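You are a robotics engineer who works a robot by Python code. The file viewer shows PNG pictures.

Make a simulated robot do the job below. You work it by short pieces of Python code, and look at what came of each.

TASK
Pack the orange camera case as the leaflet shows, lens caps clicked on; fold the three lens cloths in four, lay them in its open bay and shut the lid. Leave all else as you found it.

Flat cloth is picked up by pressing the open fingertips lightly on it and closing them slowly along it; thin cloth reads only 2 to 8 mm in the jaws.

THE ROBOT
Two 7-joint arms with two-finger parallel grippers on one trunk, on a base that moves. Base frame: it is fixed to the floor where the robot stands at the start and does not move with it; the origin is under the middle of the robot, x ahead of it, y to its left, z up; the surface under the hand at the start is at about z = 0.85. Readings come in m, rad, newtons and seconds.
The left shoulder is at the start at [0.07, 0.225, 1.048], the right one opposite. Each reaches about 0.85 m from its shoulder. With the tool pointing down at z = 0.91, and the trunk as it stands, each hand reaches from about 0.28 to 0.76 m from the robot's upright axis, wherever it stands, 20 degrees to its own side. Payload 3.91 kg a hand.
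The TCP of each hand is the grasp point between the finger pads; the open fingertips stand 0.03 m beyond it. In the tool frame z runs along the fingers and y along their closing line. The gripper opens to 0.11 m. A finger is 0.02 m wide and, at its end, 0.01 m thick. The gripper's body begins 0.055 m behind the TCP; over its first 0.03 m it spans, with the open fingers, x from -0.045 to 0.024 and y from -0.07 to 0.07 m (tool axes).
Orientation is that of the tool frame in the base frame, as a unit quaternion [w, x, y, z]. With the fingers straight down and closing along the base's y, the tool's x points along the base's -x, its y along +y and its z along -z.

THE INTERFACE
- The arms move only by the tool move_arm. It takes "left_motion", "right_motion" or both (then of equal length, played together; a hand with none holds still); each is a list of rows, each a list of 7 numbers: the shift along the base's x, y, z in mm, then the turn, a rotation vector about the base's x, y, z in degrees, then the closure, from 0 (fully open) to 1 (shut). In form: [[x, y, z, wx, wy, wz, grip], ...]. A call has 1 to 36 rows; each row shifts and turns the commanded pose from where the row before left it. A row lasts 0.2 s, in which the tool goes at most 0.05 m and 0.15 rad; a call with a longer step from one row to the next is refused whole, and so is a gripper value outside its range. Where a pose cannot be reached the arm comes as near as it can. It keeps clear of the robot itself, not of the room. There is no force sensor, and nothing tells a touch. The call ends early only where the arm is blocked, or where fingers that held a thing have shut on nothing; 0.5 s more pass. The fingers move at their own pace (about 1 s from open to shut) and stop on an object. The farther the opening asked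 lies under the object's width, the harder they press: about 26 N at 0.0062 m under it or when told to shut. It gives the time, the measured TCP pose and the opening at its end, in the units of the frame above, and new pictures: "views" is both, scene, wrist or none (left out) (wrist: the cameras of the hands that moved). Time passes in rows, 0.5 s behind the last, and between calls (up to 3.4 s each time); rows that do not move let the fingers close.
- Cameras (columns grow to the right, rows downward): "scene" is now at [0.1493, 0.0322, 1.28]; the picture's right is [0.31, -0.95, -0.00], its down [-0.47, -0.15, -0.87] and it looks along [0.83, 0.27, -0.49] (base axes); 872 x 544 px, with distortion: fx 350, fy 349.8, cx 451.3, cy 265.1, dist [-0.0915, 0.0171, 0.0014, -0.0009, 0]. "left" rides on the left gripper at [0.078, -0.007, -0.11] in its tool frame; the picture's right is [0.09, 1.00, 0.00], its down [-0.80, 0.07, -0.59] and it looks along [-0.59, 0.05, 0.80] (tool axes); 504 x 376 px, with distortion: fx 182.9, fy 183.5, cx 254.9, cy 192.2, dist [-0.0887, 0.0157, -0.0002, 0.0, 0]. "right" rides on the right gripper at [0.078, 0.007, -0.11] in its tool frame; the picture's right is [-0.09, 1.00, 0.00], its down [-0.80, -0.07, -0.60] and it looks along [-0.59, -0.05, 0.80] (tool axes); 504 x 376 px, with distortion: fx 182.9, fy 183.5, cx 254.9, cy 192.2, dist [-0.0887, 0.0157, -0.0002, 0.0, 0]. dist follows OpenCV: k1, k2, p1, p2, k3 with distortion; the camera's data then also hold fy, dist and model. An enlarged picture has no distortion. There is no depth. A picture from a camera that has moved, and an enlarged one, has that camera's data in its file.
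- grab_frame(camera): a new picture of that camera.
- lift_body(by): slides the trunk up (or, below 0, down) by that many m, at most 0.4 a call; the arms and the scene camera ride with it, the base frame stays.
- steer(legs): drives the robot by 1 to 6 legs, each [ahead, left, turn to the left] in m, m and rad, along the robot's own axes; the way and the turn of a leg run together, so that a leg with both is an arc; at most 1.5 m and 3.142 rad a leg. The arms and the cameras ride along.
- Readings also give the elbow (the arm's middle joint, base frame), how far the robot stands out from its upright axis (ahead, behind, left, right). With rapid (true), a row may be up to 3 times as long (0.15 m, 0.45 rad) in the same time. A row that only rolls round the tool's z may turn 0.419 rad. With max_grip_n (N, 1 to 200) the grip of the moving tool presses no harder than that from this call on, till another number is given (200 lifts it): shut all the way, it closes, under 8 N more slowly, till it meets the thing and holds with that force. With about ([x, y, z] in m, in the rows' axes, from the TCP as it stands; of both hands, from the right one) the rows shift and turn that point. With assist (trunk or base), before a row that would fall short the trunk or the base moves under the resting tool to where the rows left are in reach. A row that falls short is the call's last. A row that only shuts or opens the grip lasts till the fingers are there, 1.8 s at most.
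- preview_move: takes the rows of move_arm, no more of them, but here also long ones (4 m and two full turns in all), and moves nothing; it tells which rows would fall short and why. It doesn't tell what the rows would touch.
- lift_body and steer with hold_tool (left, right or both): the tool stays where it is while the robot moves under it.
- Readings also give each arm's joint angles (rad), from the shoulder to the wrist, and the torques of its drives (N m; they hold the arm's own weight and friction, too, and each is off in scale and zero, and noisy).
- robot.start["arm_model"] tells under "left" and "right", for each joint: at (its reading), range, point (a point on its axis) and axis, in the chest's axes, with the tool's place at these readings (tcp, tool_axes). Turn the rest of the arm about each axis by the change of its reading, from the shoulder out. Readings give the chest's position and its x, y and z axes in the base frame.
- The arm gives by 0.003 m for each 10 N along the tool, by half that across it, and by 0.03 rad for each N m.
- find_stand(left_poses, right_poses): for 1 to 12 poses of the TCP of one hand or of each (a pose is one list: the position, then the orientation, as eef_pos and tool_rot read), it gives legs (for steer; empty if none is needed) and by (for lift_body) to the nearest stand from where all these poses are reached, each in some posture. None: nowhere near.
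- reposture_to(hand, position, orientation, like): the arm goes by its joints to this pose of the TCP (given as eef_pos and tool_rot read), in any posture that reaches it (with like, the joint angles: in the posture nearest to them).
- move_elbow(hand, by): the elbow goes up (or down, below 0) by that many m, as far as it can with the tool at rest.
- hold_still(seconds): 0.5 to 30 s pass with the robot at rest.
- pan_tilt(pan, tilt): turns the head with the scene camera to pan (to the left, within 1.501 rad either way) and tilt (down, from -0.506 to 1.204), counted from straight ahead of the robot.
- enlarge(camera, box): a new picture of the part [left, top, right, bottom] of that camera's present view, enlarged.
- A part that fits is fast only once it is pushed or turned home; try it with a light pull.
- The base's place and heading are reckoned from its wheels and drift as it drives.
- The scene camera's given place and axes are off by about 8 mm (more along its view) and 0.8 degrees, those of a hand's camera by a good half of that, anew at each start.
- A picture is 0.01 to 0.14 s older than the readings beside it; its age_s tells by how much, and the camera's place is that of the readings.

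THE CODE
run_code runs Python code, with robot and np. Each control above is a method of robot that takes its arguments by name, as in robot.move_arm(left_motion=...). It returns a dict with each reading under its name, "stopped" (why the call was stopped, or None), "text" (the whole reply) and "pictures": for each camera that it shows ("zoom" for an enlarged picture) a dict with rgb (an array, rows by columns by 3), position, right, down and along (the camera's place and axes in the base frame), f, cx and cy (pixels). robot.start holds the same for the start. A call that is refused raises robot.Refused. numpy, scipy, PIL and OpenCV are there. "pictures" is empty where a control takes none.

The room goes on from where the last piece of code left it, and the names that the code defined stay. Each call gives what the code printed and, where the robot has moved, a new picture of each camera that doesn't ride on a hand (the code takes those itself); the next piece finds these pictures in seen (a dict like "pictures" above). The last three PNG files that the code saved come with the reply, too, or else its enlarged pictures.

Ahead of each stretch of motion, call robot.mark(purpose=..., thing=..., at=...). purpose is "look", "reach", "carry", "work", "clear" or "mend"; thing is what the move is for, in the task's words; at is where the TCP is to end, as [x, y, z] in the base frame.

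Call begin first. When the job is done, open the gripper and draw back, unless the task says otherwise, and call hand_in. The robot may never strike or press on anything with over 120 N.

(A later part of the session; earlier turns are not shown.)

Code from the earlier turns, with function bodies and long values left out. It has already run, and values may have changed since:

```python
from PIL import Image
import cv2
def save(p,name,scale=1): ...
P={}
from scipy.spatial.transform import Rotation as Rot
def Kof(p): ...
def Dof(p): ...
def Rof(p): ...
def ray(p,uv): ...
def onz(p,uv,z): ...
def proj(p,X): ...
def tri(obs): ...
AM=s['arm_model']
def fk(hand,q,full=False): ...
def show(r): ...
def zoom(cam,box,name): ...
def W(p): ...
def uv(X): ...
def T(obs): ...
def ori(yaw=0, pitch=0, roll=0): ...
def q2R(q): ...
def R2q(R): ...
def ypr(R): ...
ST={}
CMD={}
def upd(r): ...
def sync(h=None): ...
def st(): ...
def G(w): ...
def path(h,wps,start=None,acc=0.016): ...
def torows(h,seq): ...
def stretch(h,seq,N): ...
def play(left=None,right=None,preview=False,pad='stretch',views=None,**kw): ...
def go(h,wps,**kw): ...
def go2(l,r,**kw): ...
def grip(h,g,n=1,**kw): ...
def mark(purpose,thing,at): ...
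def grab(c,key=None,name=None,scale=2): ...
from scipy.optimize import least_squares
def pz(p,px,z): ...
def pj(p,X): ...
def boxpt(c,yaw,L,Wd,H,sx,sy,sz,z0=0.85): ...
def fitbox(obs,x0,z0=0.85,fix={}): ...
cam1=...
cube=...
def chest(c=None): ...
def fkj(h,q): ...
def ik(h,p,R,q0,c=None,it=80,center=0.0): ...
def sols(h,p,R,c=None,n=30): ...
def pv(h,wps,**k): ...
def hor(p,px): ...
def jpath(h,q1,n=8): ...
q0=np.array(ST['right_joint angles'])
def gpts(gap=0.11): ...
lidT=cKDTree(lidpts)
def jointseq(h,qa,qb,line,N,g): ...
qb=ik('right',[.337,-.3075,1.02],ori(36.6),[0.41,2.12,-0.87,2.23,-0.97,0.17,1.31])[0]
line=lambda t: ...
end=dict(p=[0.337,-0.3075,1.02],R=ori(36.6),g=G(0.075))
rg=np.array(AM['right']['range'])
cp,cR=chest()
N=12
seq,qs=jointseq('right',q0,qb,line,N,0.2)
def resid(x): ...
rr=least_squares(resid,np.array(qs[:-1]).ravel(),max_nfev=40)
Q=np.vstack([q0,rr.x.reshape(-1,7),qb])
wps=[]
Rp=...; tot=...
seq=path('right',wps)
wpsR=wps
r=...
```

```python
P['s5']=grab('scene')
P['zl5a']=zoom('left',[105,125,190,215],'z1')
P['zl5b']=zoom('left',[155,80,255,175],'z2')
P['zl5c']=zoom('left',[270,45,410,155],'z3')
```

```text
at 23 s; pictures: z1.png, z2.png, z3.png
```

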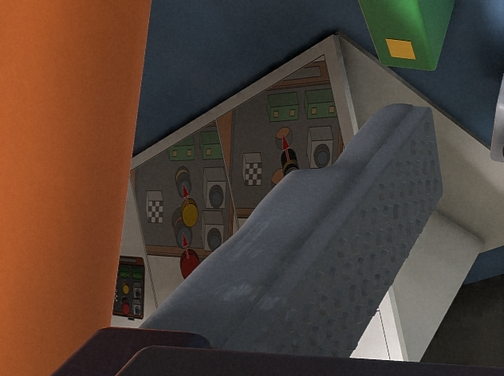

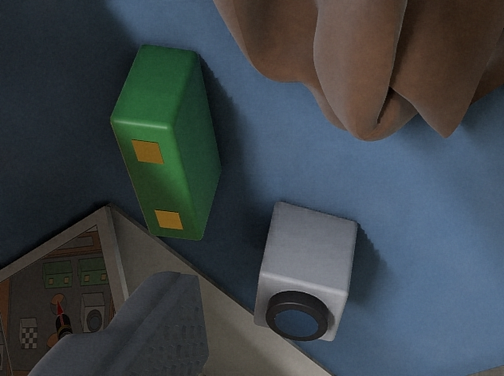

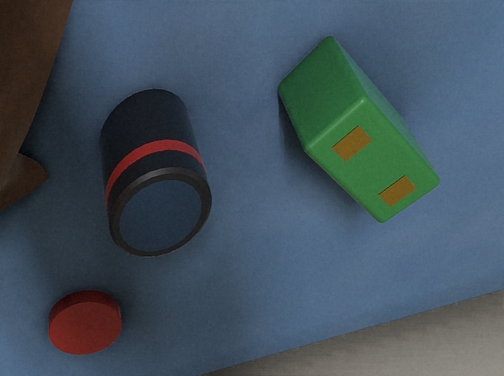

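```python
z=P['zl5b']
cam2=fitbox([(z,(260,274),(-1,-1,1)),(z,(349,291),(-1,1,1)),(z,(334,343),(1,1,1)),(z,(252,323),(1,-1,1)),(z,(276,201),(-1,-1,0)),(z,(357,222),(-1,1,0))],[.74,.17,-45,.042,.042,.052])
batA=fitbox([(z,(110,119),(-1,-1,1)),(z,(172,127),(-1,1,1)),(z,(202,241),(1,1,1)),(z,(149,235),(1,-1,1)),(z,(141,44),(-1,-1,0)),(z,(198,51),(-1,1,0)),(z,(222,171),(1,1,0))],[.65,.19,-15,.06,.022,.045])
z=P['zl5c']
batB=fitbox([(z,(304,149),(-1,-1,1)),(z,(364,97),(-1,1,1)),(z,(441,180),(1,1,1)),(z,(383,224),(1,-1,1)),(z,(277,88),(-1,-1,0)),(z,(331,35),(-1,1,0))],[.73,.46,15,.06,.022,.045])
print('rlens',pz(z,(160,213),.905),'rcap',pz(z,(87,327),.86),T([(z,(160,213)),(P['s4'],(353,270))]),T([(z,(87,327)),(P['s4'],(390,254))]))
print('leaf BL',pz(P['zl5b'],(108,204),.853),'foot',pz(P['l5'],(225,177),.853))
sync('right')
mark('reach','first camera',[0.337,-0.3075,1.02])
go('right',wpsR);st()
grab('right','r6','right');P['s6']=grab('scene')
```

```text
fit [  0.7553   0.1743 -48.7011   0.0435   0.0439   0.0493] rms 1.16
fit [  0.6657   0.1754 -38.0693   0.0612   0.0234   0.0481] rms 0.49
fit [ 0.7539  0.459  28.1703  0.0604  0.0229  0.0469] rms 0.8
rlens [0.7267 0.378  0.905 ] rcap [0.8198 0.3137 0.86  ] (array([0.7299, 0.3781, 0.8946]), [0.0038, 0.0038]) (array([0.8253, 0.3107, 0.8476]), [0.0048, 0.0048])
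leaf BL [0.6814 0.0983 0.853 ] foot [0.8741 0.0973 0.853 ]
left [0.6602 0.3289 1.0606] ypr [-35.3  24.8   0.2] gap 0.1098 err mm [ 0.5 -1.2  0.5] q [0.48, -0.099, -0.03, 1.717, 0.546, -1.866, -1.058] elbow [0.29 0.34 1.05]
right [ 0.336  -0.3074  1.0209] ypr [36.8 -0.   0. ] gap 0.0764 err mm [-1.   0.1  0.9] q [0.946, 1.977, -1.182, 2.224, -1.272, 0.066, 1.236] elbow [ 0.06 -0.36  1.37]
t 33.8 stopped None chest [0.0734 0.1471 1.3033]
at 34 s; pictures: scene, right.png
```

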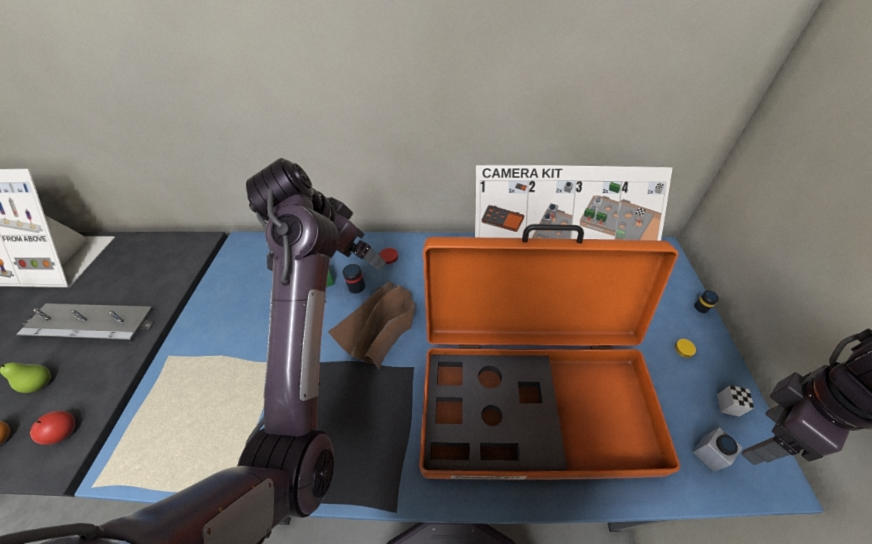

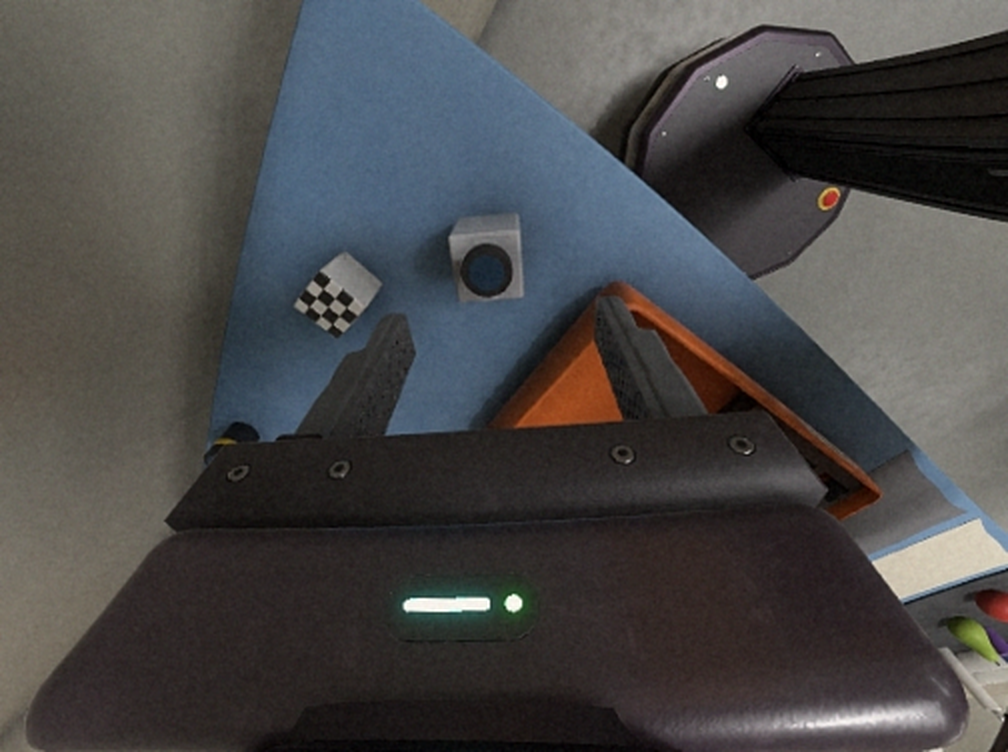

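```python
def tool(h): return np.array(ST[h+'_eef_pos'],float),q2R(ST[h+'_tool_rot'])
def overlay(p,segs,name,pts=(),scale=2,world=False):
    im=cv2.resize(np.ascontiguousarray(p['rgb']),None,fx=scale,fy=scale,interpolation=cv2.INTER_CUBIC)
    f=(lambda X:proj(p,X)) if world else (lambda X:pj(p,X))
    for sg in segs:
        sg=np.array(sg);q=(f(sg)+.5)*scale-.5
        cv2.polylines(im,[np.round(q*16).astype(np.int32)],False,(0,255,0),1,cv2.LINE_AA,4)
    for X in pts:
        q=(f(X)[0]+.5)*scale-.5;cv2.drawMarker(im,tuple(np.round(q).astype(int)),(255,0,255),cv2.MARKER_CROSS,10,1)
    Image.fromarray(im).save(name+'.png')
def fingersegs(h):
    p,R=tool(h);g=ST[h+'_finger_gap'];out=[]
    for sy in(-1,1):
        out.append(p+R.apply([[.01,sy*g/2,-.05],[.01,sy*g/2,.03],[-.01,sy*g/2,.03],[-.01,sy*g/2,-.05]]))
        out.append(p+R.apply([[.01,sy*g/2,.03],[.01,sy*(g/2+.01),.03],[.01,sy*(g/2+.01),.0]]))
    return out
P['zr6']=zoom('right',[205,95,290,160],'z1');save(P['zr6'],'z1',2)
z=zoom('right',[160,125,355,225],'z2');overlay(z,fingersegs('right'),'z2',world=True);P['zr6f']=z
z=zoom('left',[130,125,380,230],'z3');overlay(z,fingersegs('left'),'z3',world=True);P['zl6f']=z
TP={'r6':tool('right'),'l6':tool('left')}
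```

```text
at 34 s; pictures: z1.png, z2.png, z3.png
```

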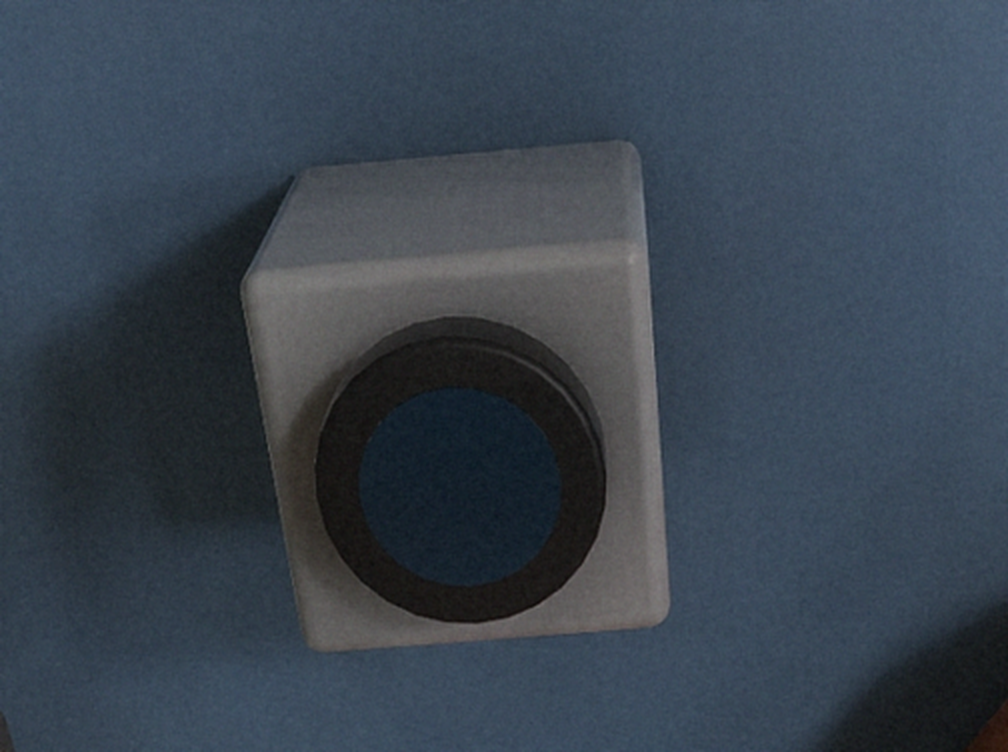

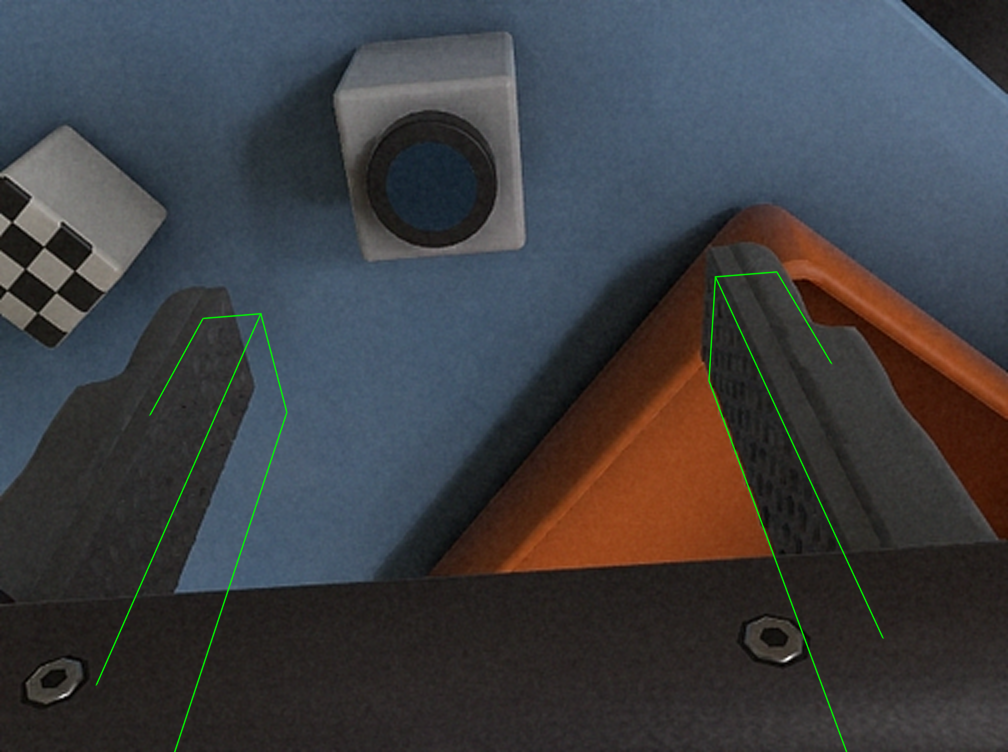

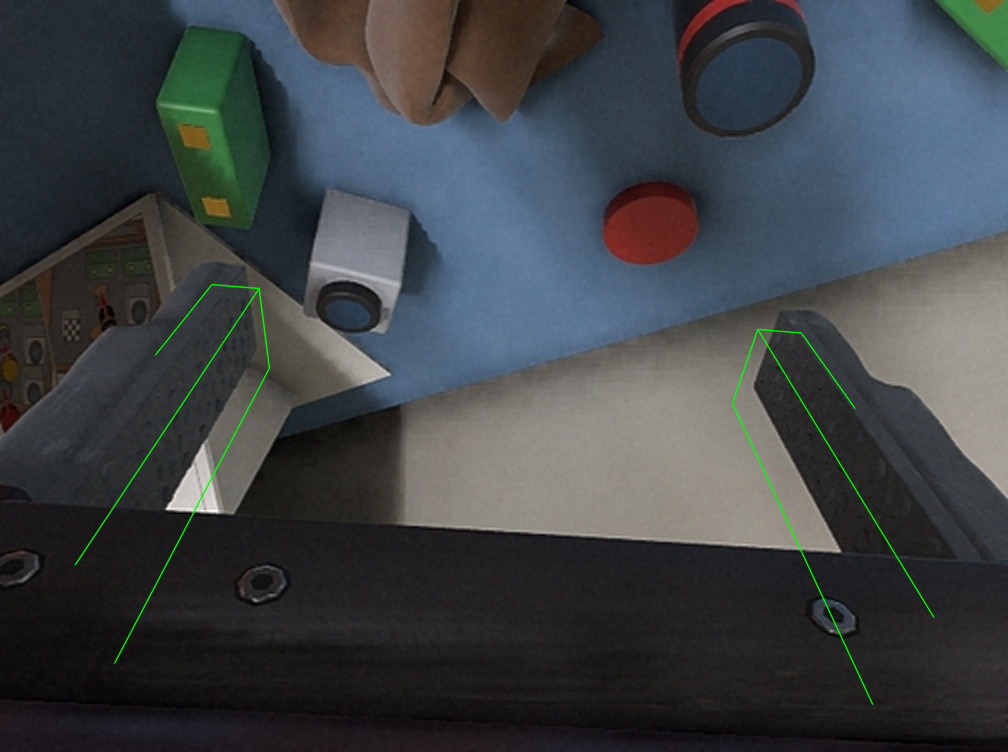

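```python
P['z6pk']=zoom('scene',[415,345,585,475],'z1')
P['z6cam']=zoom('scene',[660,375,780,480],'z2')
P['zr6cube']=zoom('right',[135,115,205,175],'z3');save(P['zr6cube'],'z3',2)
```

```text
at 34 s; pictures: z1.png, z2.png, z3.png
```

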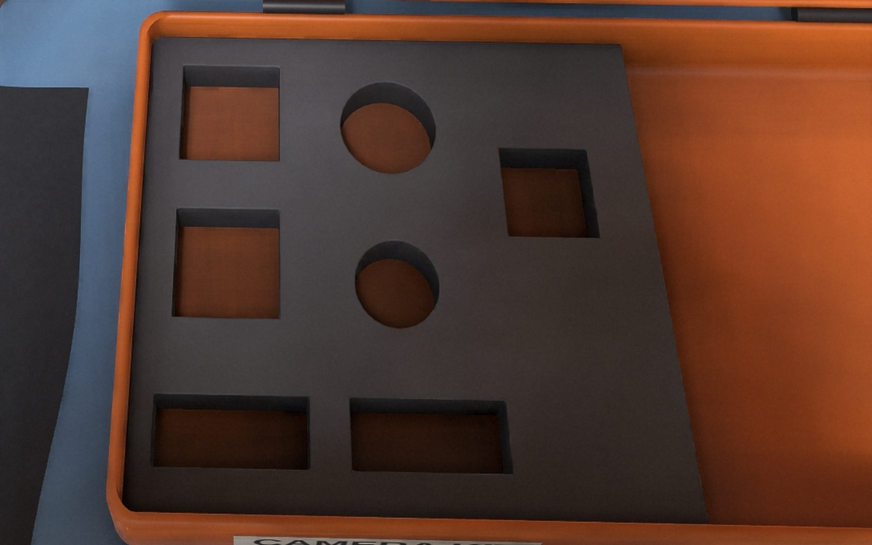

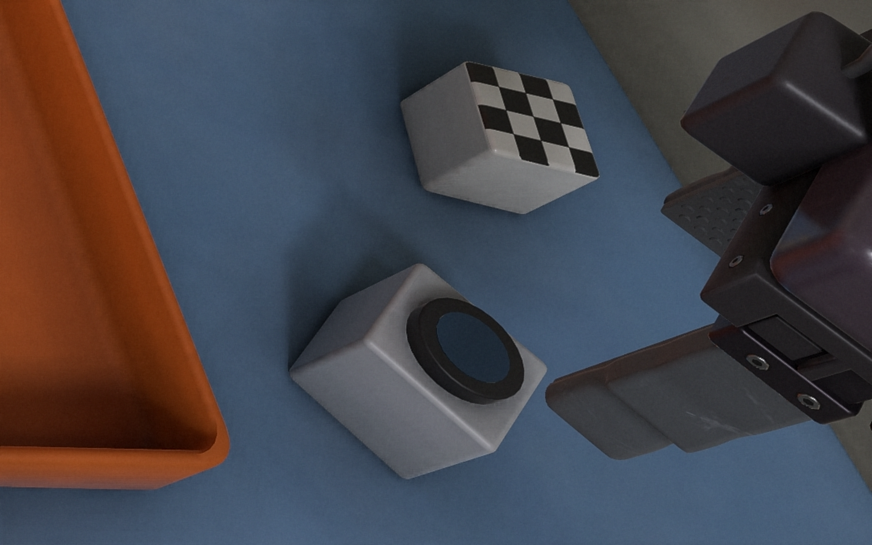

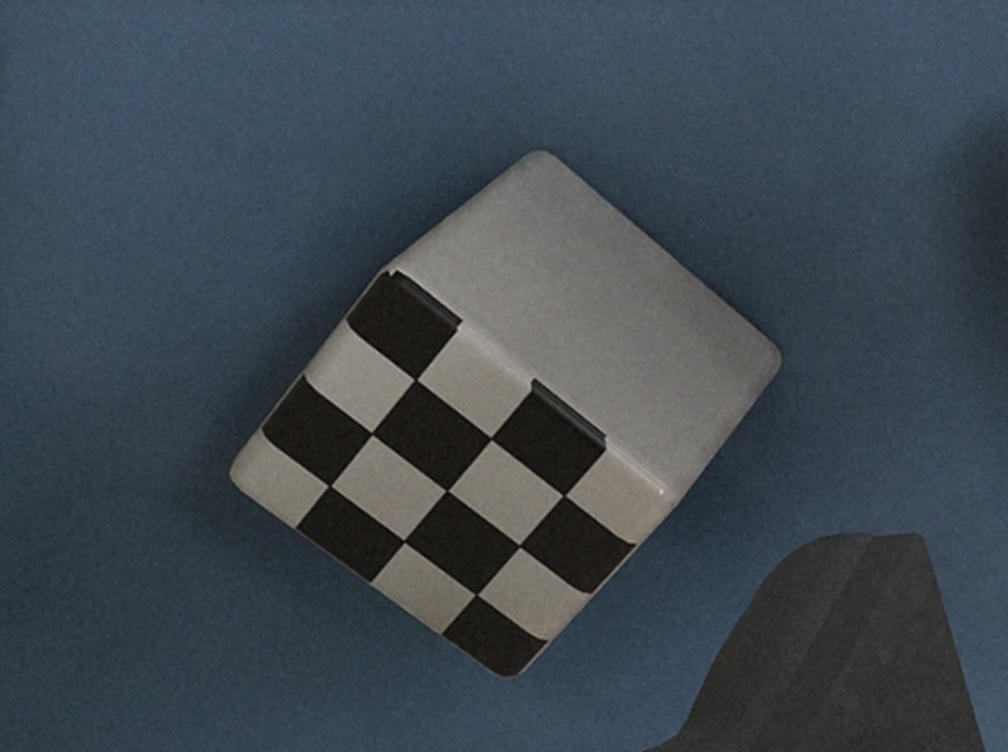

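```python
PR={};OBS=[];PRI={}
def par(n,v,sig): 
    v=np.atleast_1d(np.array(v,float));PR[n]=v.copy();PRI[n]=(v.copy(),np.broadcast_to(np.array(sig,float),v.shape).copy())
d2r=np.pi/180
par('c_scene',np.zeros(6),[.006,.006,.01,.6*d2r,.6*d2r,.6*d2r])
for h in('left','right'): par('c_'+h,np.zeros(6),[.0035,.0035,.006,.4*d2r,.4*d2r,.4*d2r])
par('st0',np.zeros(3),[.005,.005,.5*d2r]);par('st1',np.zeros(3),[.004,.004,.3*d2r]);par('st2',np.zeros(3),[1e-5,1e-5,1e-5])
par('tz',.85,.004);par('fing',[.03,.0105,0.001],[.001,.0006,.0015])
def cor(p,cam,stand='st2',x=None):
    x=PR if x is None else x;c=x['c_'+cam];Rn=Rof(p);u_,s_,vt=np.linalg.svd(Rn);Rn=u_@vt
    R=Rn@cv2.Rodrigues(c[3:])[0];o=np.array(p['position'])+Rn@c[:3]
    if stand is not None:
        sx=x[stand];Rz=cv2.Rodrigues(np.array([0,0,sx[2]]))[0];piv=W([0.1,0.1,0]);o=Rz@(o-piv)+piv+W([sx[0],sx[1],0]);R=Rz@R
    q=dict(p);q.update(position=o,right=R[:,0],down=R[:,1],along=R[:,2]);return q
def addobs(p,cam,stand,pts,sig=1.5,sc=1,tag=''):
    px=np.array([(np.array(a,float)+.5)/sc-.5 for a,f in pts]);OBS.append(dict(p=p,cam=cam,stand=stand,px=px,fs=[f for a,f in pts],sig=sig,tag=tag))
def solve(verbose=True,free=None):
    names=list(PR) if free is None else free;idx=np.cumsum([0]+[len(PR[n]) for n in names])
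    def unpack(v):
        x=dict(PR);x.update({n:v[idx[i]:idx[i+1]] for i,n in enumerate(names)});return x
    def one(o,x):
        q=cor(o['p'],o['cam'],o['stand'],x);return (proj(q,W(np.array([f(x) for f in o['fs']])))-o['px'])
    def res(v):
        x=unpack(v);e=[((x[n]-PRI[n][0])/PRI[n][1]) for n in names]
        for o in OBS:
            r=one(o,x)
            if 'off' in o: r=r
            e.append(r.ravel()/o['sig'])
        return np.concatenate(e)
    v0=np.concatenate([PR[n] for n in names]);sc=np.concatenate([np.minimum(PRI[n][1],np.where(PRI[n][1]>0.5,1,0.005)) for n in names])
    r=least_squares(lambda y:res(v0+y*sc),np.zeros(len(v0)),loss='soft_l1',f_scale=2,max_nfev=25,diff_step=None,jac='2-point');x=unpack(v0+r.x*sc)
    for n in names: PR[n]=x[n].copy()
    sd=np.sqrt(np.diag(np.linalg.inv(r.jac.T@r.jac)))*sc;SD.update({n:sd[idx[i]:idx[i+1]] for i,n in enumerate(names)})
    if verbose:
        print('rms:',' '.join('%s %.1f'%(o['tag'],np.sqrt(np.mean(one(o,PR)**2))) for o in OBS))
SD={}
def rep(*ns):
    for n in ns:
        if n.startswith('c_'): print(n,(PR[n][:3]*1000).round(1),(PR[n][3:]/d2r).round(2),'sd',(SD[n][:3]*1000).round(1),(SD[n][3:]/d2r).round(2))
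        else: print(n,PR[n],'sd',SD[n])
def loc(c,yaw,x,y,z):
    a=yaw*d2r;return np.array([c[0]+x*np.cos(a)-y*np.sin(a),c[1]+x*np.sin(a)+y*np.cos(a),z])
def BX(n,dim,sx,sy,sz): return lambda x:loc(x[n],x[n][2],sx*x[dim][0]/2,sy*x[dim][1]/2,x['tz'][0]+sz*x[dim][2])
def LENSC(n): return lambda x:loc(x[n],0,0,0,x['tz'][0]+x['dcam'][3])
def CHK(i,j): return lambda x:loc(x['cube'],x['cube'][2],i*x['dcube'][3],j*x['dcube'][3],x['tz'][0]+x['dcube'][2])
def PK(n,sx,sy): return lambda x:loc(x['p_'+n],x['case'][0],sx*x['p_'+n][2]/2,sy*x['p_'+n][3]/2,x['case'][1])
def FG(tp,gap,sy,sx): return lambda x:uv(tp[0]+tp[1].apply([sx*x['fing'][1],sy*(gap/2+x['fing'][2]),x['fing'][0]]))
def subpix(p,pts,sc=1,w=4):
    g=cv2.cvtColor(np.ascontiguousarray(p['rgb']),cv2.COLOR_RGB2GRAY);c=((np.array(pts,np.float32)+.5)/sc-.5).reshape(-1,1,2).astype(np.float32)
    return cv2.cornerSubPix(g,c,(w,w),(-1,-1),(3,40,.01))[:,0]
par('cam1',cam1[:3],[.05,.05,20]);par('cam2',cam2[:3],[.05,.05,20]);par('dcam',[.042,.042,.05,.056],.005)
par('cube',cube[:3],[.05,.05,20]);par('dcube',[.036,.036,.043,.009],.005)
par('batA',batA[:3],[.05,.05,20]);par('batB',batB[:3],[.05,.05,20]);par('dbat',[.06,.022,.046],.005)
par('case',[-0.7,.88],[3,.01])
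for n,v in dict(camB=[.4835,.15,.047,.047],camF=[.4146,.1517,.047,.047],cube=[.4457,.0053,.041,.041],batL=[.3474,.15,.027,.065],batR=[.346,.0686,.027,.065]).items(): par('p_'+n,v,.03)
C4=[(1,1),(1,-1),(-1,-1),(-1,1)]
def pkobs(d): return [(px,PK(n,*c)) for n,pts in d.items() for px,c in zip(pts,C4) if px is not None]
addobs(P['z3pk'],'scene','st1',pkobs(dict(camB=[(229,87),(318,87),(306,170),(212,170)],camF=[(204,213),(297,214),(283,310),(184,309)],cube=[(506,159),(586,160),(586,239),(502,238)],batL=[(157,377),(298,379),(290,443),(144,441)],batR=[(333,380),(477,383),(474,447),(327,445)])),1.2,tag='z3pk')
addobs(P['z6pk'],'scene','st2',pkobs(dict(camB=[(183,66),(280,67),(280,161),(179,160)],camF=[(176,208),(280,210),(280,319),(172,317)],cube=[(498,148),(586,150),(600,238),(508,237)],batL=[(153,394),(309,396),(310,470),(150,467)],batR=[(349,398),(507,401),(513,474),(352,471)])),1.2,tag='z6pk')
IJ=[(i,j) for i in(1,0,-1) for j in(1,0,-1)]
def chk(p,cam,stn,pts,sc=1,w=4,tag=''): addobs(p,cam,stn,[(px,CHK(*ij)) for px,ij in zip(subpix(p,pts,sc,w),IJ)],1.5,tag=tag)
chk(P['z6cam'],'scene','st2',[(500,87),(528,94),(554,101),(507,110),(534,117),(562,124),(514,134),(542,141),(569,147)],tag='z6chk')
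chk(P['z3cam'],'scene','st1',[(443,77),(470,83),(497,89),(446,100),(473,106),(500,112),(449,124),(476,130),(504,137)],tag='z3chk')
chk(P['zr6cube'],'right','st2',[(477,595),(405,541),(330,487),(520,547),(447,491),(372,434),(564,496),(491,439),(415,380)],sc=2,tag='r6chk')
addobs(P['zr6cube'],'right','st2',[((540,145),BX('cube','dcube',-1,-1,0)),((786,357),BX('cube','dcube',-1,1,0)),((226,477),BX('cube','dcube',1,-1,1)),((512,683),BX('cube','dcube',1,1,1))],2,sc=2,tag='r6cube')
addobs(P['zr3cam'],'right','st1',[(subpix(P['zr3cam'],[(186,214)])[0],CHK(0,0)),((230,107),LENSC('cam1'))],1.0,tag='r3')
addobs(P['z6cam'],'scene','st2',[((475,347),LENSC('cam1'))],1.5,tag='z6l');addobs(P['z3cam'],'scene','st1',[((357,336),LENSC('cam1'))],1.5,tag='z3l')
addobs(P['zr6'],'right','st2',[((460,486),LENSC('cam1'))]+[(px,BX('cam1','dcam',*c)) for px,c in [((239,271),(-1,-1,1)),((645,238),(-1,1,1)),((671,626),(1,1,1)),((308,655),(1,-1,1)),((300,168),(-1,-1,0)),((637,138),(-1,1,0))]],2,sc=2,tag='r6cam')
addobs(P['zr6f'],'right',None,[((227,287),FG(TP['r6'],.0764,-1,1)),((255,384),FG(TP['r6'],.0764,-1,-1)),((709,247),FG(TP['r6'],.0764,1,1)),((701,357),FG(TP['r6'],.0764,1,-1))],1.5,sc=2,tag='r6f')
addobs(P['zl6f'],'left',None,[((244,265),FG(TP['l6'],.1098,-1,1)),((779,311),FG(TP['l6'],.1098,1,1)),((754,385),FG(TP['l6'],.1098,1,-1))],1.5,sc=2,tag='l6f')
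z=P['zl5b']
addobs(z,'left','st2',[(px,BX('cam2','dcam',*c)) for px,c in [((260,274),(-1,-1,1)),((349,291),(-1,1,1)),((334,343),(1,1,1)),((252,323),(1,-1,1)),((276,201),(-1,-1,0)),((357,222),(-1,1,0))]]+[((298,321),LENSC('cam2'))]+[(px,BX('batA','dbat',*c)) for px,c in [((110,119),(-1,-1,1)),((172,127),(-1,1,1)),((202,241),(1,1,1)),((149,235),(1,-1,1)),((141,44),(-1,-1,0)),((198,51),(-1,1,0)),((222,171),(1,1,0))]],2,tag='l5b')
addobs(P['zl5c'],'left','st2',[(px,BX('batB','dbat',*c)) for px,c in [((304,149),(-1,-1,1)),((364,97),(-1,1,1)),((441,180),(1,1,1)),((383,224),(1,-1,1)),((277,88),(-1,-1,0)),((331,35),(-1,1,0))]],2,tag='l5c')
import time;t=time.time();solve();print(time.time()-t);rep(*PR)
```

```text
rms: z3pk 0.4 z6pk 0.4 z6chk 0.2 z3chk 0.2 r6chk 0.3 r6cube 1.2 r3 0.5 z6l 1.4 z3l 0.4 r6cam 0.6 r6f 0.7 l6f 0.7 l5b 1.1 l5c 1.0
1.425398349761963
c_scene [-2.9 -4.6 -3.3] [0.86 0.37 0.22] sd [3.5 4.7 4.7] [0.38 0.25 0.25]
c_left [-1.2  2.7  7.8] [-0.14  0.05  0.13] sd [1.1 1.1 2.3] [0.33 0.35 0.25]
c_right [4.  3.3 5.1] [-0.14 -0.16 -0.53] sd [0.6 0.8 2.8] [0.2  0.19 0.18]
st0 [ 0. -0.  0.] sd [0.005  0.005  0.0087]
st1 [-0.0011 -0.0022  0.0004] sd [0.0008 0.001  0.0007]
st2 [-0.  0. -0.] sd [0. 0. 0.]
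tz [0.8507] sd [0.0028]
fing [0.0302 0.0098 0.0011] sd [0.001  0.0003 0.0008]
cam1 [ 0.3469 -0.314  36.8558] sd [0.0011 0.0007 0.4229]
cam2 [  0.7608   0.1711 -48.8427] sd [0.0029 0.0026 1.0869]
dcam [0.0436 0.0434 0.0499 0.0589] sd [0.0006 0.0005 0.001  0.0013]
cube [  0.4311  -0.3953 -15.1928] sd [0.0013 0.0008 0.4489]
dcube [0.0355 0.0372 0.0455 0.0096] sd [0.0009 0.0005 0.001  0.0001]
batA [  0.6723   0.1716 -38.0651] sd [0.0023 0.0026 0.7223]
batB [ 0.7601  0.4535 28.1474] sd [0.0027 0.0015 0.6237]
dbat [0.0606 0.023  0.0472] sd [0.001  0.0005 0.0009]
case [-1.1304  0.8784] sd [0.3107 0.0042]
p_camB [0.4999 0.15   0.0476 0.0481] sd [0.0028 0.0033 0.0006 0.0005]
p_camF [0.4293 0.1518 0.0476 0.0474] sd [0.0026 0.0033 0.0005 0.0005]
p_cube [0.4602 0.0027 0.0416 0.0417] sd [0.0021 0.0026 0.0005 0.0005]
p_batL [0.3607 0.1503 0.0274 0.0656] sd [0.0026 0.0033 0.0004 0.0006]
p_batR [0.3586 0.0676 0.0273 0.0662] sd [0.0023 0.0028 0.0004 0.0006]
at 34 s; pictures: none, as the robot has not moved
```

```python
c=PR['cam1'];tgt=[c[0],c[1],0.910]
mark('reach','first camera',tgt)
w=[dict(p=[c[0],c[1],0.96],R=ori(c[2]),g=G(0.066),b=0.02),dict(p=tgt,v=0.025)]
pv('right',w);go('right',w);st()
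TP['r7']=tool('right');gap7=ST['right_finger_gap']
P['zr7']=zoom('right',[175,105,335,215],'z1');save(P['zr7'],'z1',2)
```

```text
right 6 rows | every row is in reach
left [0.66   0.3288 1.0603] ypr [-35.2  24.9   0. ] gap 0.1098 err mm [ 0.4 -1.4  0.2] q [0.478, -0.099, -0.03, 1.719, 0.546, -1.866, -1.058] elbow [0.29 0.34 1.05]
right [ 0.3459 -0.3136  0.9104] ypr [36.8  0.   0.3] gap 0.0661 err mm [-1.1  0.4  0.4] q [0.789, 1.777, -1.381, 2.028, -0.984, -0.11, 1.164] elbow [ 0.11 -0.37  1.34]
t 35.4 stopped None chest [0.0735 0.1469 1.3033]
at 35 s; pictures: scene, z1.png
```

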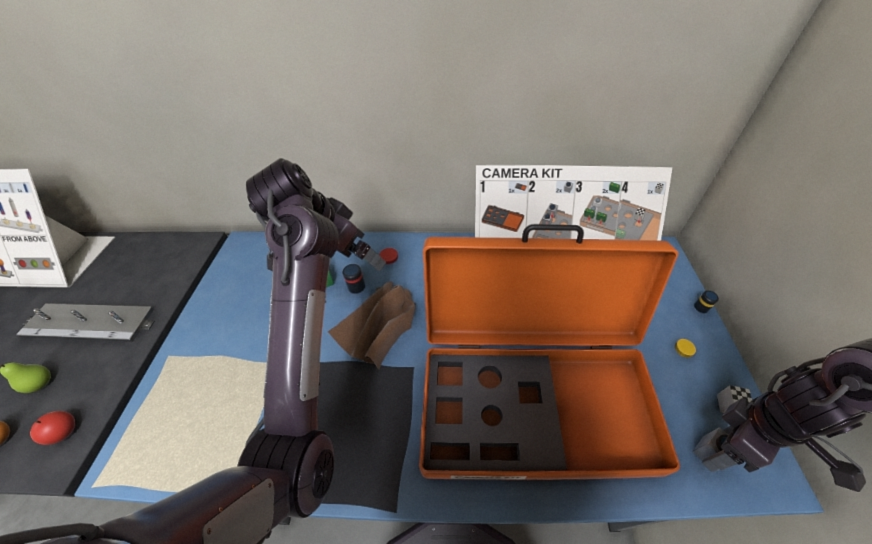

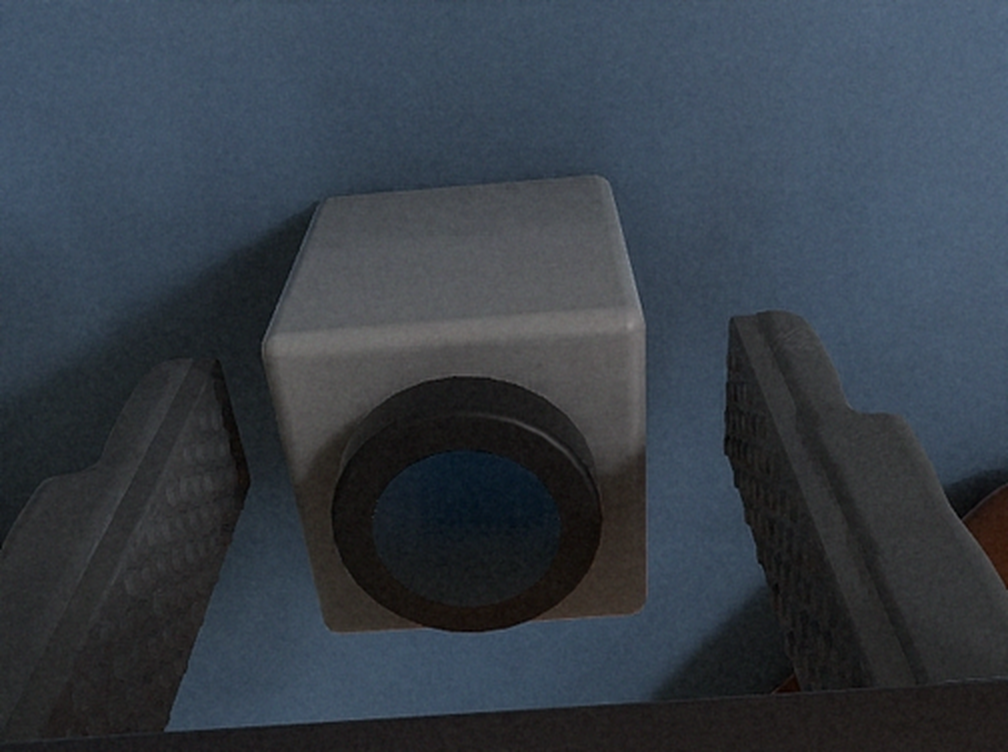

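```python
addobs(P['zr7'],'right','st2',[((466,531),LENSC('cam1'))]+[(px,BX('cam1','dcam',*c)) for px,c in [((258,346),(-1,-1,1)),((647,312),(-1,1,1)),((648,613),(1,1,1)),((326,634),(1,-1,1)),((323,196),(-1,-1,0)),((607,173),(-1,1,0))]],2,sc=2,tag='r7cam')
addobs(P['zr7'],'right',None,[((219,358),FG(TP['r7'],gap7,-1,1)),((249,484),FG(TP['r7'],gap7,-1,-1)),((729,317),FG(TP['r7'],gap7,1,1)),((724,453),FG(TP['r7'],gap7,1,-1))],1.5,sc=2,tag='r7f')
solve();rep('c_right','c_scene','tz','fing','cam1','dcam','case','p_camF','p_camB')
p,R=tool('right');print('in tool',R.inv().apply(W([*PR['cam1'][:2],PR['tz'][0]])-p))
grip('right',1.0);st()
TP['r8']=tool('right');P['zr8']=zoom('right',[175,105,335,215],'z1');save(P['zr8'],'z1',2)
```

```text
rms: z3pk 0.4 z6pk 0.4 z6chk 0.2 z3chk 0.2 r6chk 0.3 r6cube 1.1 r3 0.7 z6l 1.2 z3l 0.4 r6cam 0.9 r6f 1.0 l6f 0.8 l5b 1.2 l5c 1.0 r7cam 1.2 r7f 0.8
c_right [4.3 2.7 5.7] [-0.27 -0.25 -0.37] sd [0.4 0.7 2.5] [0.14 0.11 0.14]
c_scene [-3.2 -5.7 -2.4] [0.81 0.42 0.32] sd [2.9 4.6 4.1] [0.37 0.23 0.22]
tz [0.8502] sd [0.0024]
fing [0.0301 0.0099 0.0009] sd [0.001  0.0002 0.0006]
cam1 [ 0.3469 -0.3137 36.7481] sd [0.001  0.0006 0.3316]
dcam [0.0431 0.0433 0.0505 0.0593] sd [0.0005 0.0004 0.0009 0.001 ]
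case [-1.2465  0.8783] sd [0.2715 0.004 ]
p_camF [0.4301 0.152  0.0476 0.0474] sd [0.0023 0.0025 0.0005 0.0005]
p_camB [0.5007 0.15   0.0476 0.0481] sd [0.0024 0.0025 0.0005 0.0005]
in tool [-0.0009 -0.0009  0.0602]
left [0.66   0.3288 1.0604] ypr [-35.2  24.9   0. ] gap 0.1098 err mm [ 0.4 -1.4  0.3] q [0.48, -0.099, -0.03, 1.717, 0.546, -1.866, -1.058] elbow [0.29 0.34 1.05]
right [ 0.3452 -0.3131  0.9107] ypr [36.8 -0.2 -0.1] gap 0.0433 err mm [-1.8  0.9  0.7] q [0.787, 1.778, -1.379, 2.035, -0.984, -0.119, 1.169] elbow [ 0.11 -0.37  1.34]
t 36.7 stopped None chest [0.0733 0.1469 1.3033]
at 37 s; pictures: scene, z1.png
```

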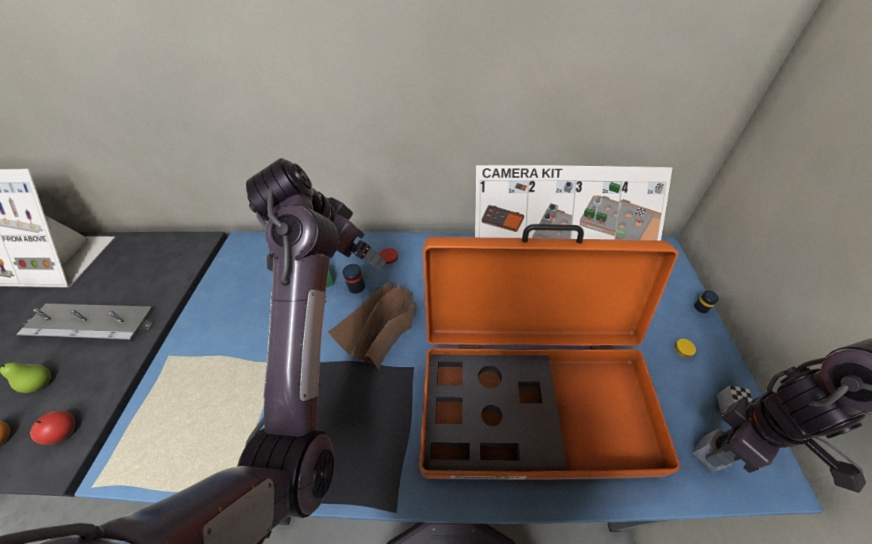

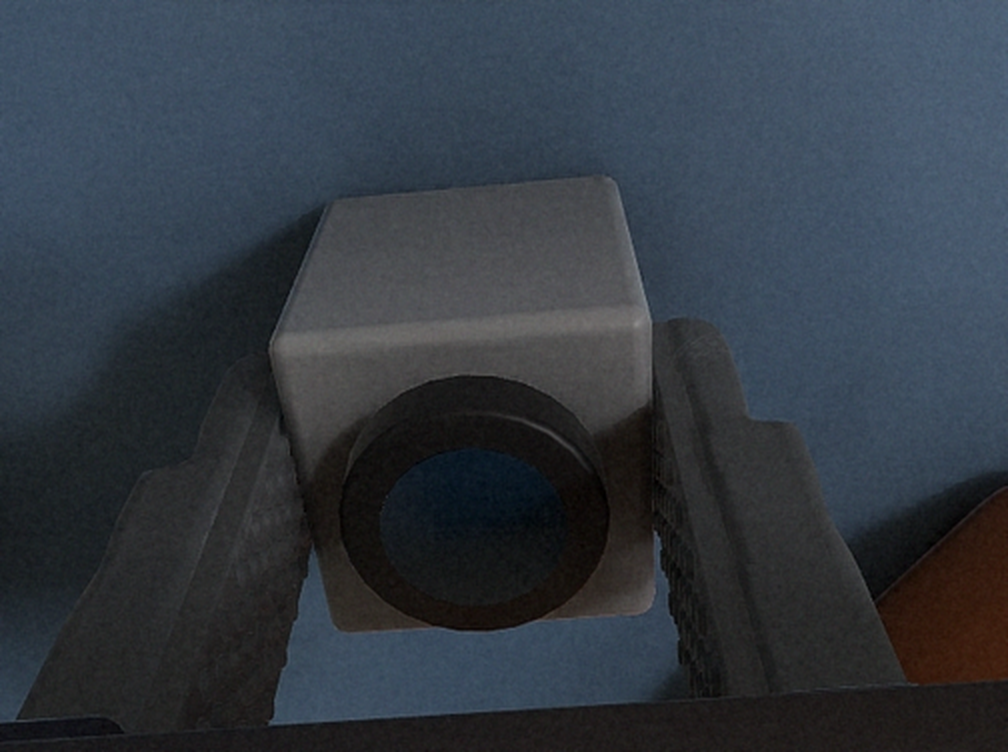

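```python
pk=PR['p_camF'];cy=PR['case'][0]
mark('carry','first camera',[pk[0],pk[1],0.916])
w=[dict(d=[0,0,0.08],b=0.04),dict(p=[pk[0],pk[1],0.995],R=ori(90+cy),b=0.04),dict(p=[pk[0],pk[1],0.958],v=0.025)]
pv('right',w);go('right',w);st()
TP['r9']=tool('right');grab('right','r9','right');P['zr9']=zoom('right',[150,40,360,200],'z1');save(P['zr9'],'z1',2)
```

```text
right 16 rows | every row is in reach
left [0.6601 0.3303 1.0601] ypr [-35.2  25.    0.1] gap 0.1098 err mm [0.5 0.2 0. ] q [0.478, -0.087, -0.049, 1.719, 0.595, -1.869, -1.086] elbow [0.29 0.35 1.05]
right [0.4289 0.1514 0.9588] ypr [88.9  0.2 -0. ] gap 0.0433 err mm [-1.2 -0.5  0.8] q [1.693, 0.19, -1.965, 1.904, -1.18, -0.009, 1.712] elbow [ 0.44 -0.11  1.33]
t 41.4 stopped None chest [0.075  0.1497 1.3047]
at 41 s; pictures: scene, right.png, z1.png
```

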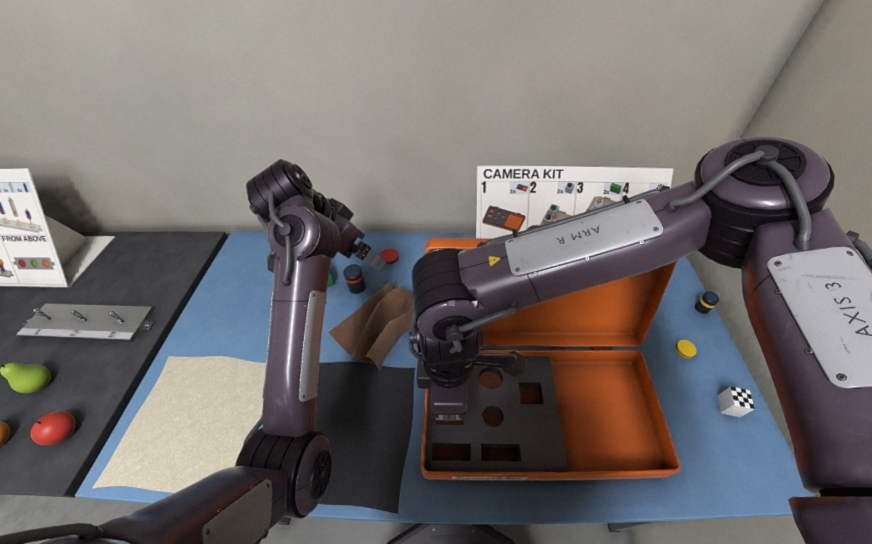

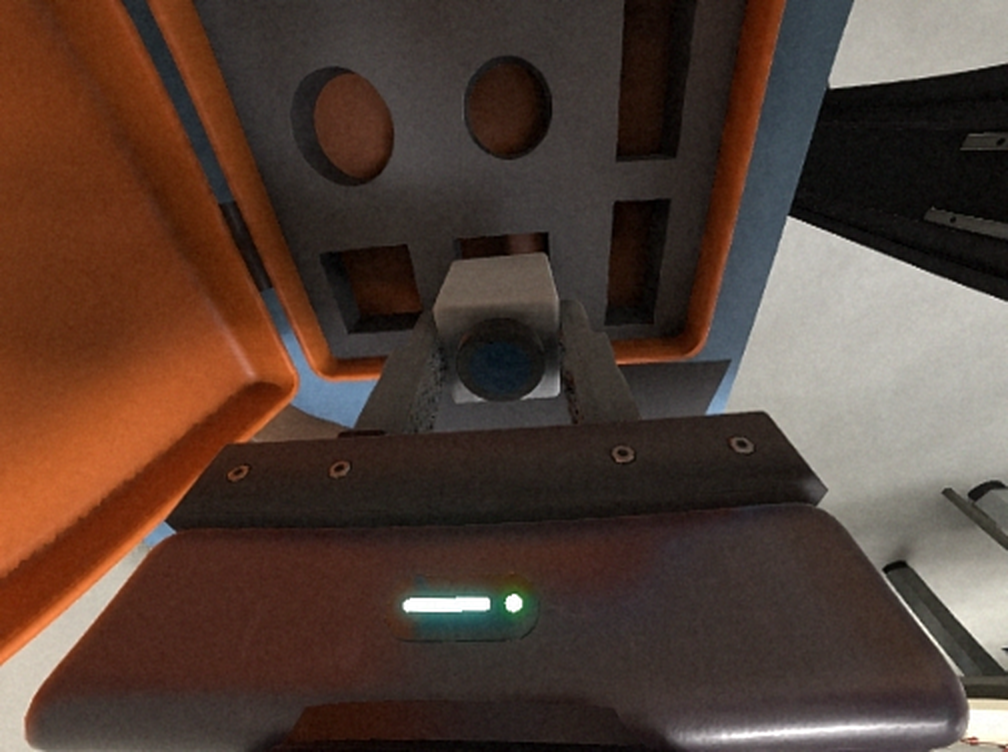

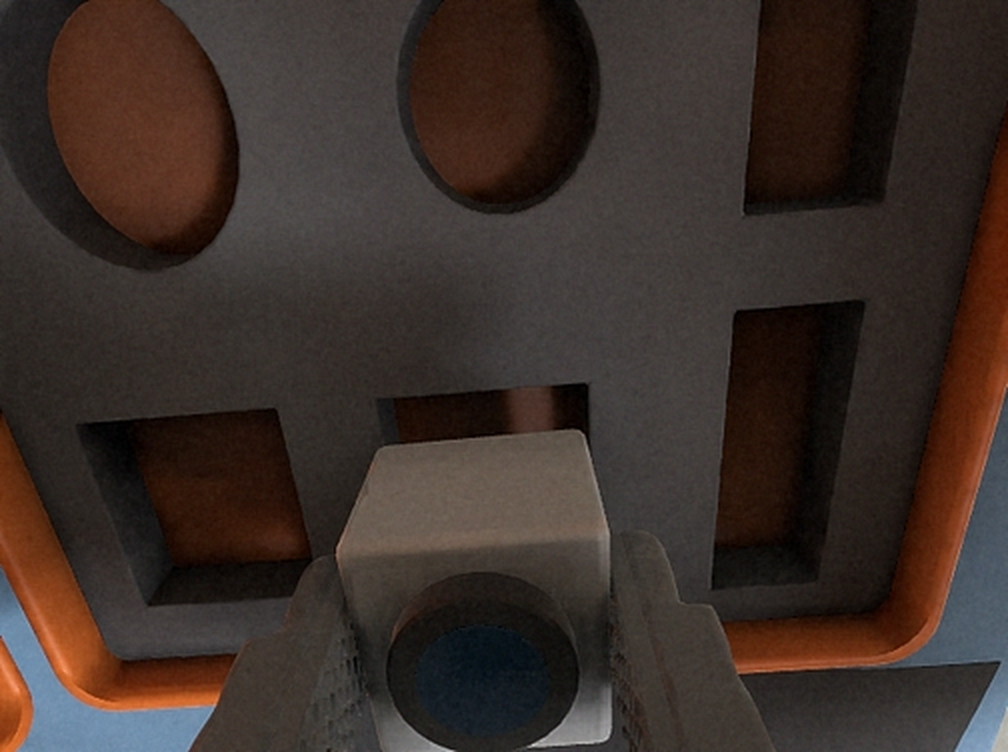

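```python
addobs(P['zr9'],'right','st2',pkobs(dict(camB=[(147,605),(76,424),(277,408),None],camF=[None,(376,399),(590,383),None],batL=[(711,589),(734,311),(865,301),(818,582)],batR=[(744,216),None,None,(885,204)])),1.0,sc=2,tag='r9pk')
PRI['dcam'][0][:2]=0.044;PRI['dcam'][1][:2]=0.0004
solve();rep('c_right','c_scene','tz','fing','dcam','case','p_camF','p_camB','p_batL','p_batR','p_cube')
def held(p,cam,pts,x0,sc=2,tilt=False):
    """pose of a held part (u,v,yaw,z of its bottom) from one picture; pts: (pixel, local point)"""
    q=cor(p,cam);px=np.array([(np.array(a,float)+.5)/sc-.5 for a,l in pts]);Lc=np.array([l for a,l in pts],float)
    def f(x):
        R=Rot.from_euler('ZYX',[x[2],x[4],x[5]],degrees=True)
        return np.concatenate([(pj(q,R.apply(Lc)+[x[0],x[1],x[3]])-px).ravel(),x[4:]/(3 if tilt else .3),[(x[3]-x0[3])/0.002]])
    r=least_squares(f,np.array(list(x0)+[0,0.]),x_scale=[.001,.001,1,.001,1,1]);print('held',r.x,'rms %.2f'%np.sqrt(np.mean(r.fun**2)));return r.x
d=PR['dcam'];a=d[0]/2
hp=held(P['zr9'],'right',[((381,447),(-a,-a,0)),((583,428),(-a,a,0)),((334,550),(-a,-a,d[2])),((611,527),(-a,a,d[2])),((483,682),(0,0,d[3]))],[.43,.152,89,.8985])
print(uv(TP['r9'][0]))
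```

```text
rms: z3pk 0.5 z6pk 0.4 z6chk 0.2 z3chk 0.2 r6chk 0.3 r6cube 1.1 r3 0.7 z6l 1.5 z3l 0.5 r6cam 0.9 r6f 1.0 l6f 0.8 l5b 1.2 l5c 1.0 r7cam 1.5 r7f 0.8 r9pk 0.4
c_right [4.3 2.8 5.4] [-0.24 -0.24 -0.47] sd [0.3 0.6 2. ] [0.1  0.09 0.1 ]
c_scene [-0.6 -3.2 -1.9] [0.96 0.33 0.28] sd [1.3 3.4 1.9] [0.31 0.11 0.07]
tz [0.8502] sd [0.0021]
fing [0.0301 0.0099 0.001 ] sd [0.0009 0.0002 0.0005]
dcam [0.0436 0.0436 0.0503 0.0594] sd [0.0003 0.0003 0.0008 0.001 ]
case [-1.2258  0.8799] sd [0.1472 0.0019]
p_camF [0.4292 0.1501 0.0476 0.0473] sd [0.0003 0.0009 0.0004 0.0004]
p_camB [0.4995 0.1484 0.0474 0.0476] sd [0.0004 0.001  0.0004 0.0004]
p_batL [0.361  0.1488 0.0272 0.0653] sd [0.0003 0.0009 0.0003 0.0003]
p_batR [0.3588 0.0664 0.0272 0.0657] sd [0.0003 0.0008 0.0003 0.0004]
p_cube [0.4599 0.0018 0.0414 0.0415] sd [0.0004 0.0009 0.0004 0.0004]
held [ 0.4292  0.153  89.3011  0.8977  0.0077  0.0286] rms 0.70
[0.4289 0.1514 0.9588]
at 41 s; pictures: none, as the robot has not moved
```

```python
q=cor(P['zr9'],'right');X=PK('camB',1,1)(PR)
for zz in(0.852,0.855,0.858,0.861): print(zz,pj(q,[X[0],X[1],zz])*2)
pk=PR['p_camF'];off=np.array([hp[0],hp[1],hp[3]])-uv(TP['r9'][0]);print(off)
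err=uv(tool('right')[0])-uv(CMD['right'][0])
tgt=np.array([pk[0],pk[1],0.883])-off
go('right',[dict(p=tgt-err*0.5,R=ori(90+cy-0.4),v=0.015)]);st();print('target',tgt)
P['zr10']=zoom('right',[190,95,320,190],'z1');save(P['zr10'],'z1',2)
```

```text
0.852 [[182.1206 560.1023]]
0.855 [[178.6842 564.6254]]
0.858 [[175.1755 569.2437]]
0.861 [[171.5921 573.9603]]
[ 0.0003  0.0015 -0.0611]
left [0.6602 0.3302 1.0601] ypr [-35.2  25.    0.1] gap 0.1098 err mm [0.5 0.  0. ] q [0.478, -0.087, -0.049, 1.719, 0.595, -1.869, -1.086] elbow [0.29 0.35 1.05]
right [0.4287 0.1478 0.9444] ypr [88.3 -0.   0. ] gap 0.0433 err mm [-0.9 -1.1  0.7] q [1.665, 0.192, -1.988, 1.892, -1.162, -0.038, 1.703] elbow [ 0.44 -0.11  1.32]
t 42.2 stopped None chest [0.075  0.1496 1.3047]
target [0.4289 0.1486 0.9441]
at 42 s; pictures: scene, z1.png
```

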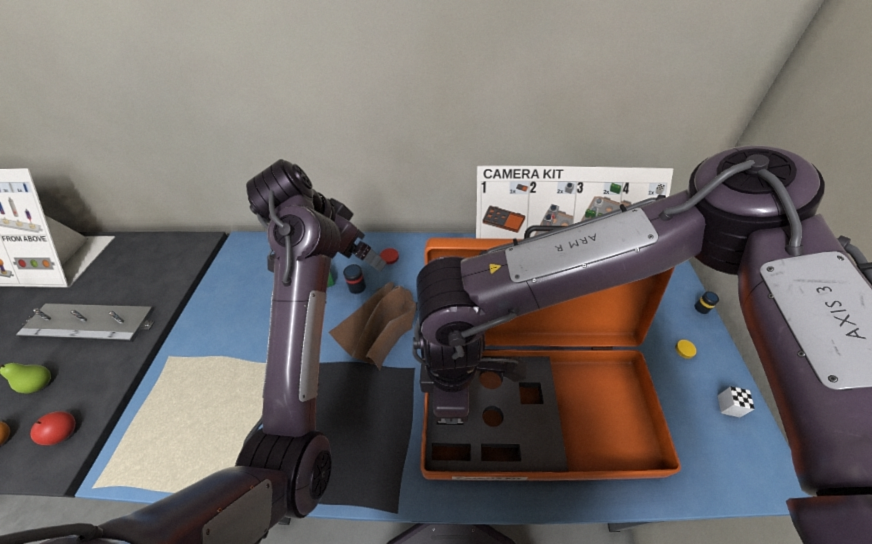

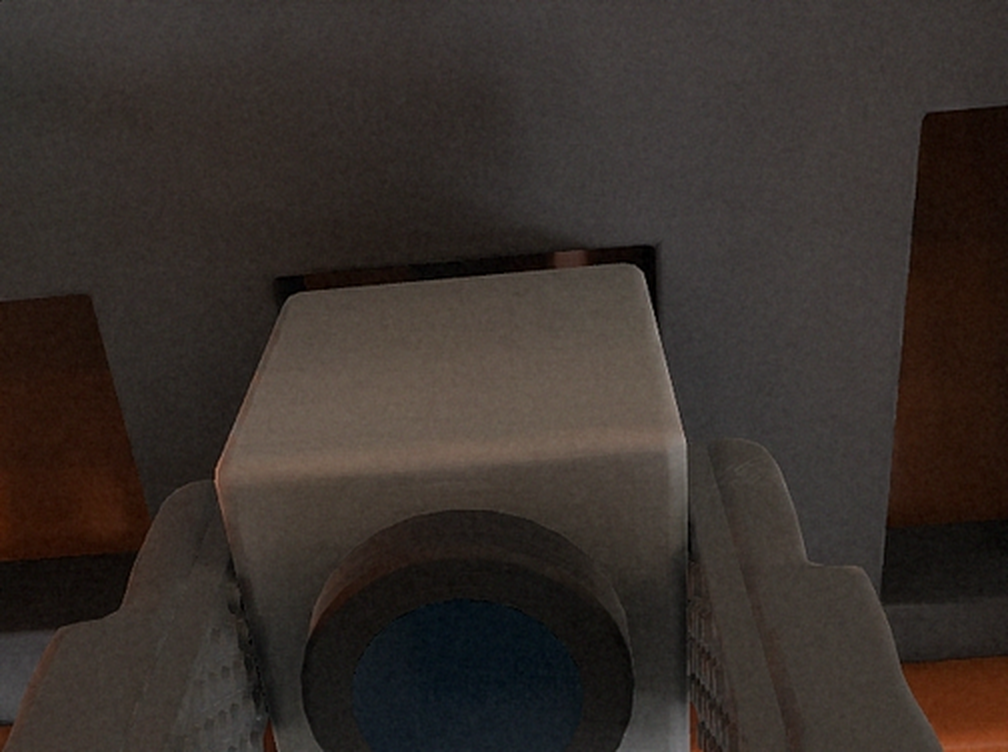

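```python
c=uv(CMD['right'][0])
go('right',[dict(p=[c[0],c[1]+0.0005,0.9135],v=0.012)]);st();print(ST['right_joint torques'])
P['zr11']=zoom('right',[150,70,360,215],'z1');save(P['zr11'],'z1',2)
```

```text
left [0.6594 0.3303 1.0602] ypr [-35.2  25.    0.1] gap 0.1098 err mm [-0.3  0.2  0.1] q [0.478, -0.087, -0.047, 1.721, 0.586, -1.871, -1.08] elbow [0.29 0.35 1.05]
right [0.4294 0.1494 0.9182] ypr [88.3 -0.   0. ] gap 0.0433 err mm [-0.1 -0.   4.7] q [1.639, 0.159, -2.051, 1.845, -1.1, -0.063, 1.686] elbow [ 0.44 -0.1   1.32]
t 43.2 stopped None chest [0.074  0.1497 1.3036]
[12.43, -0.09, 3.25, 0.29, -0.02, 0.1, -0.07]
at 43 s; pictures: scene, z1.png
```

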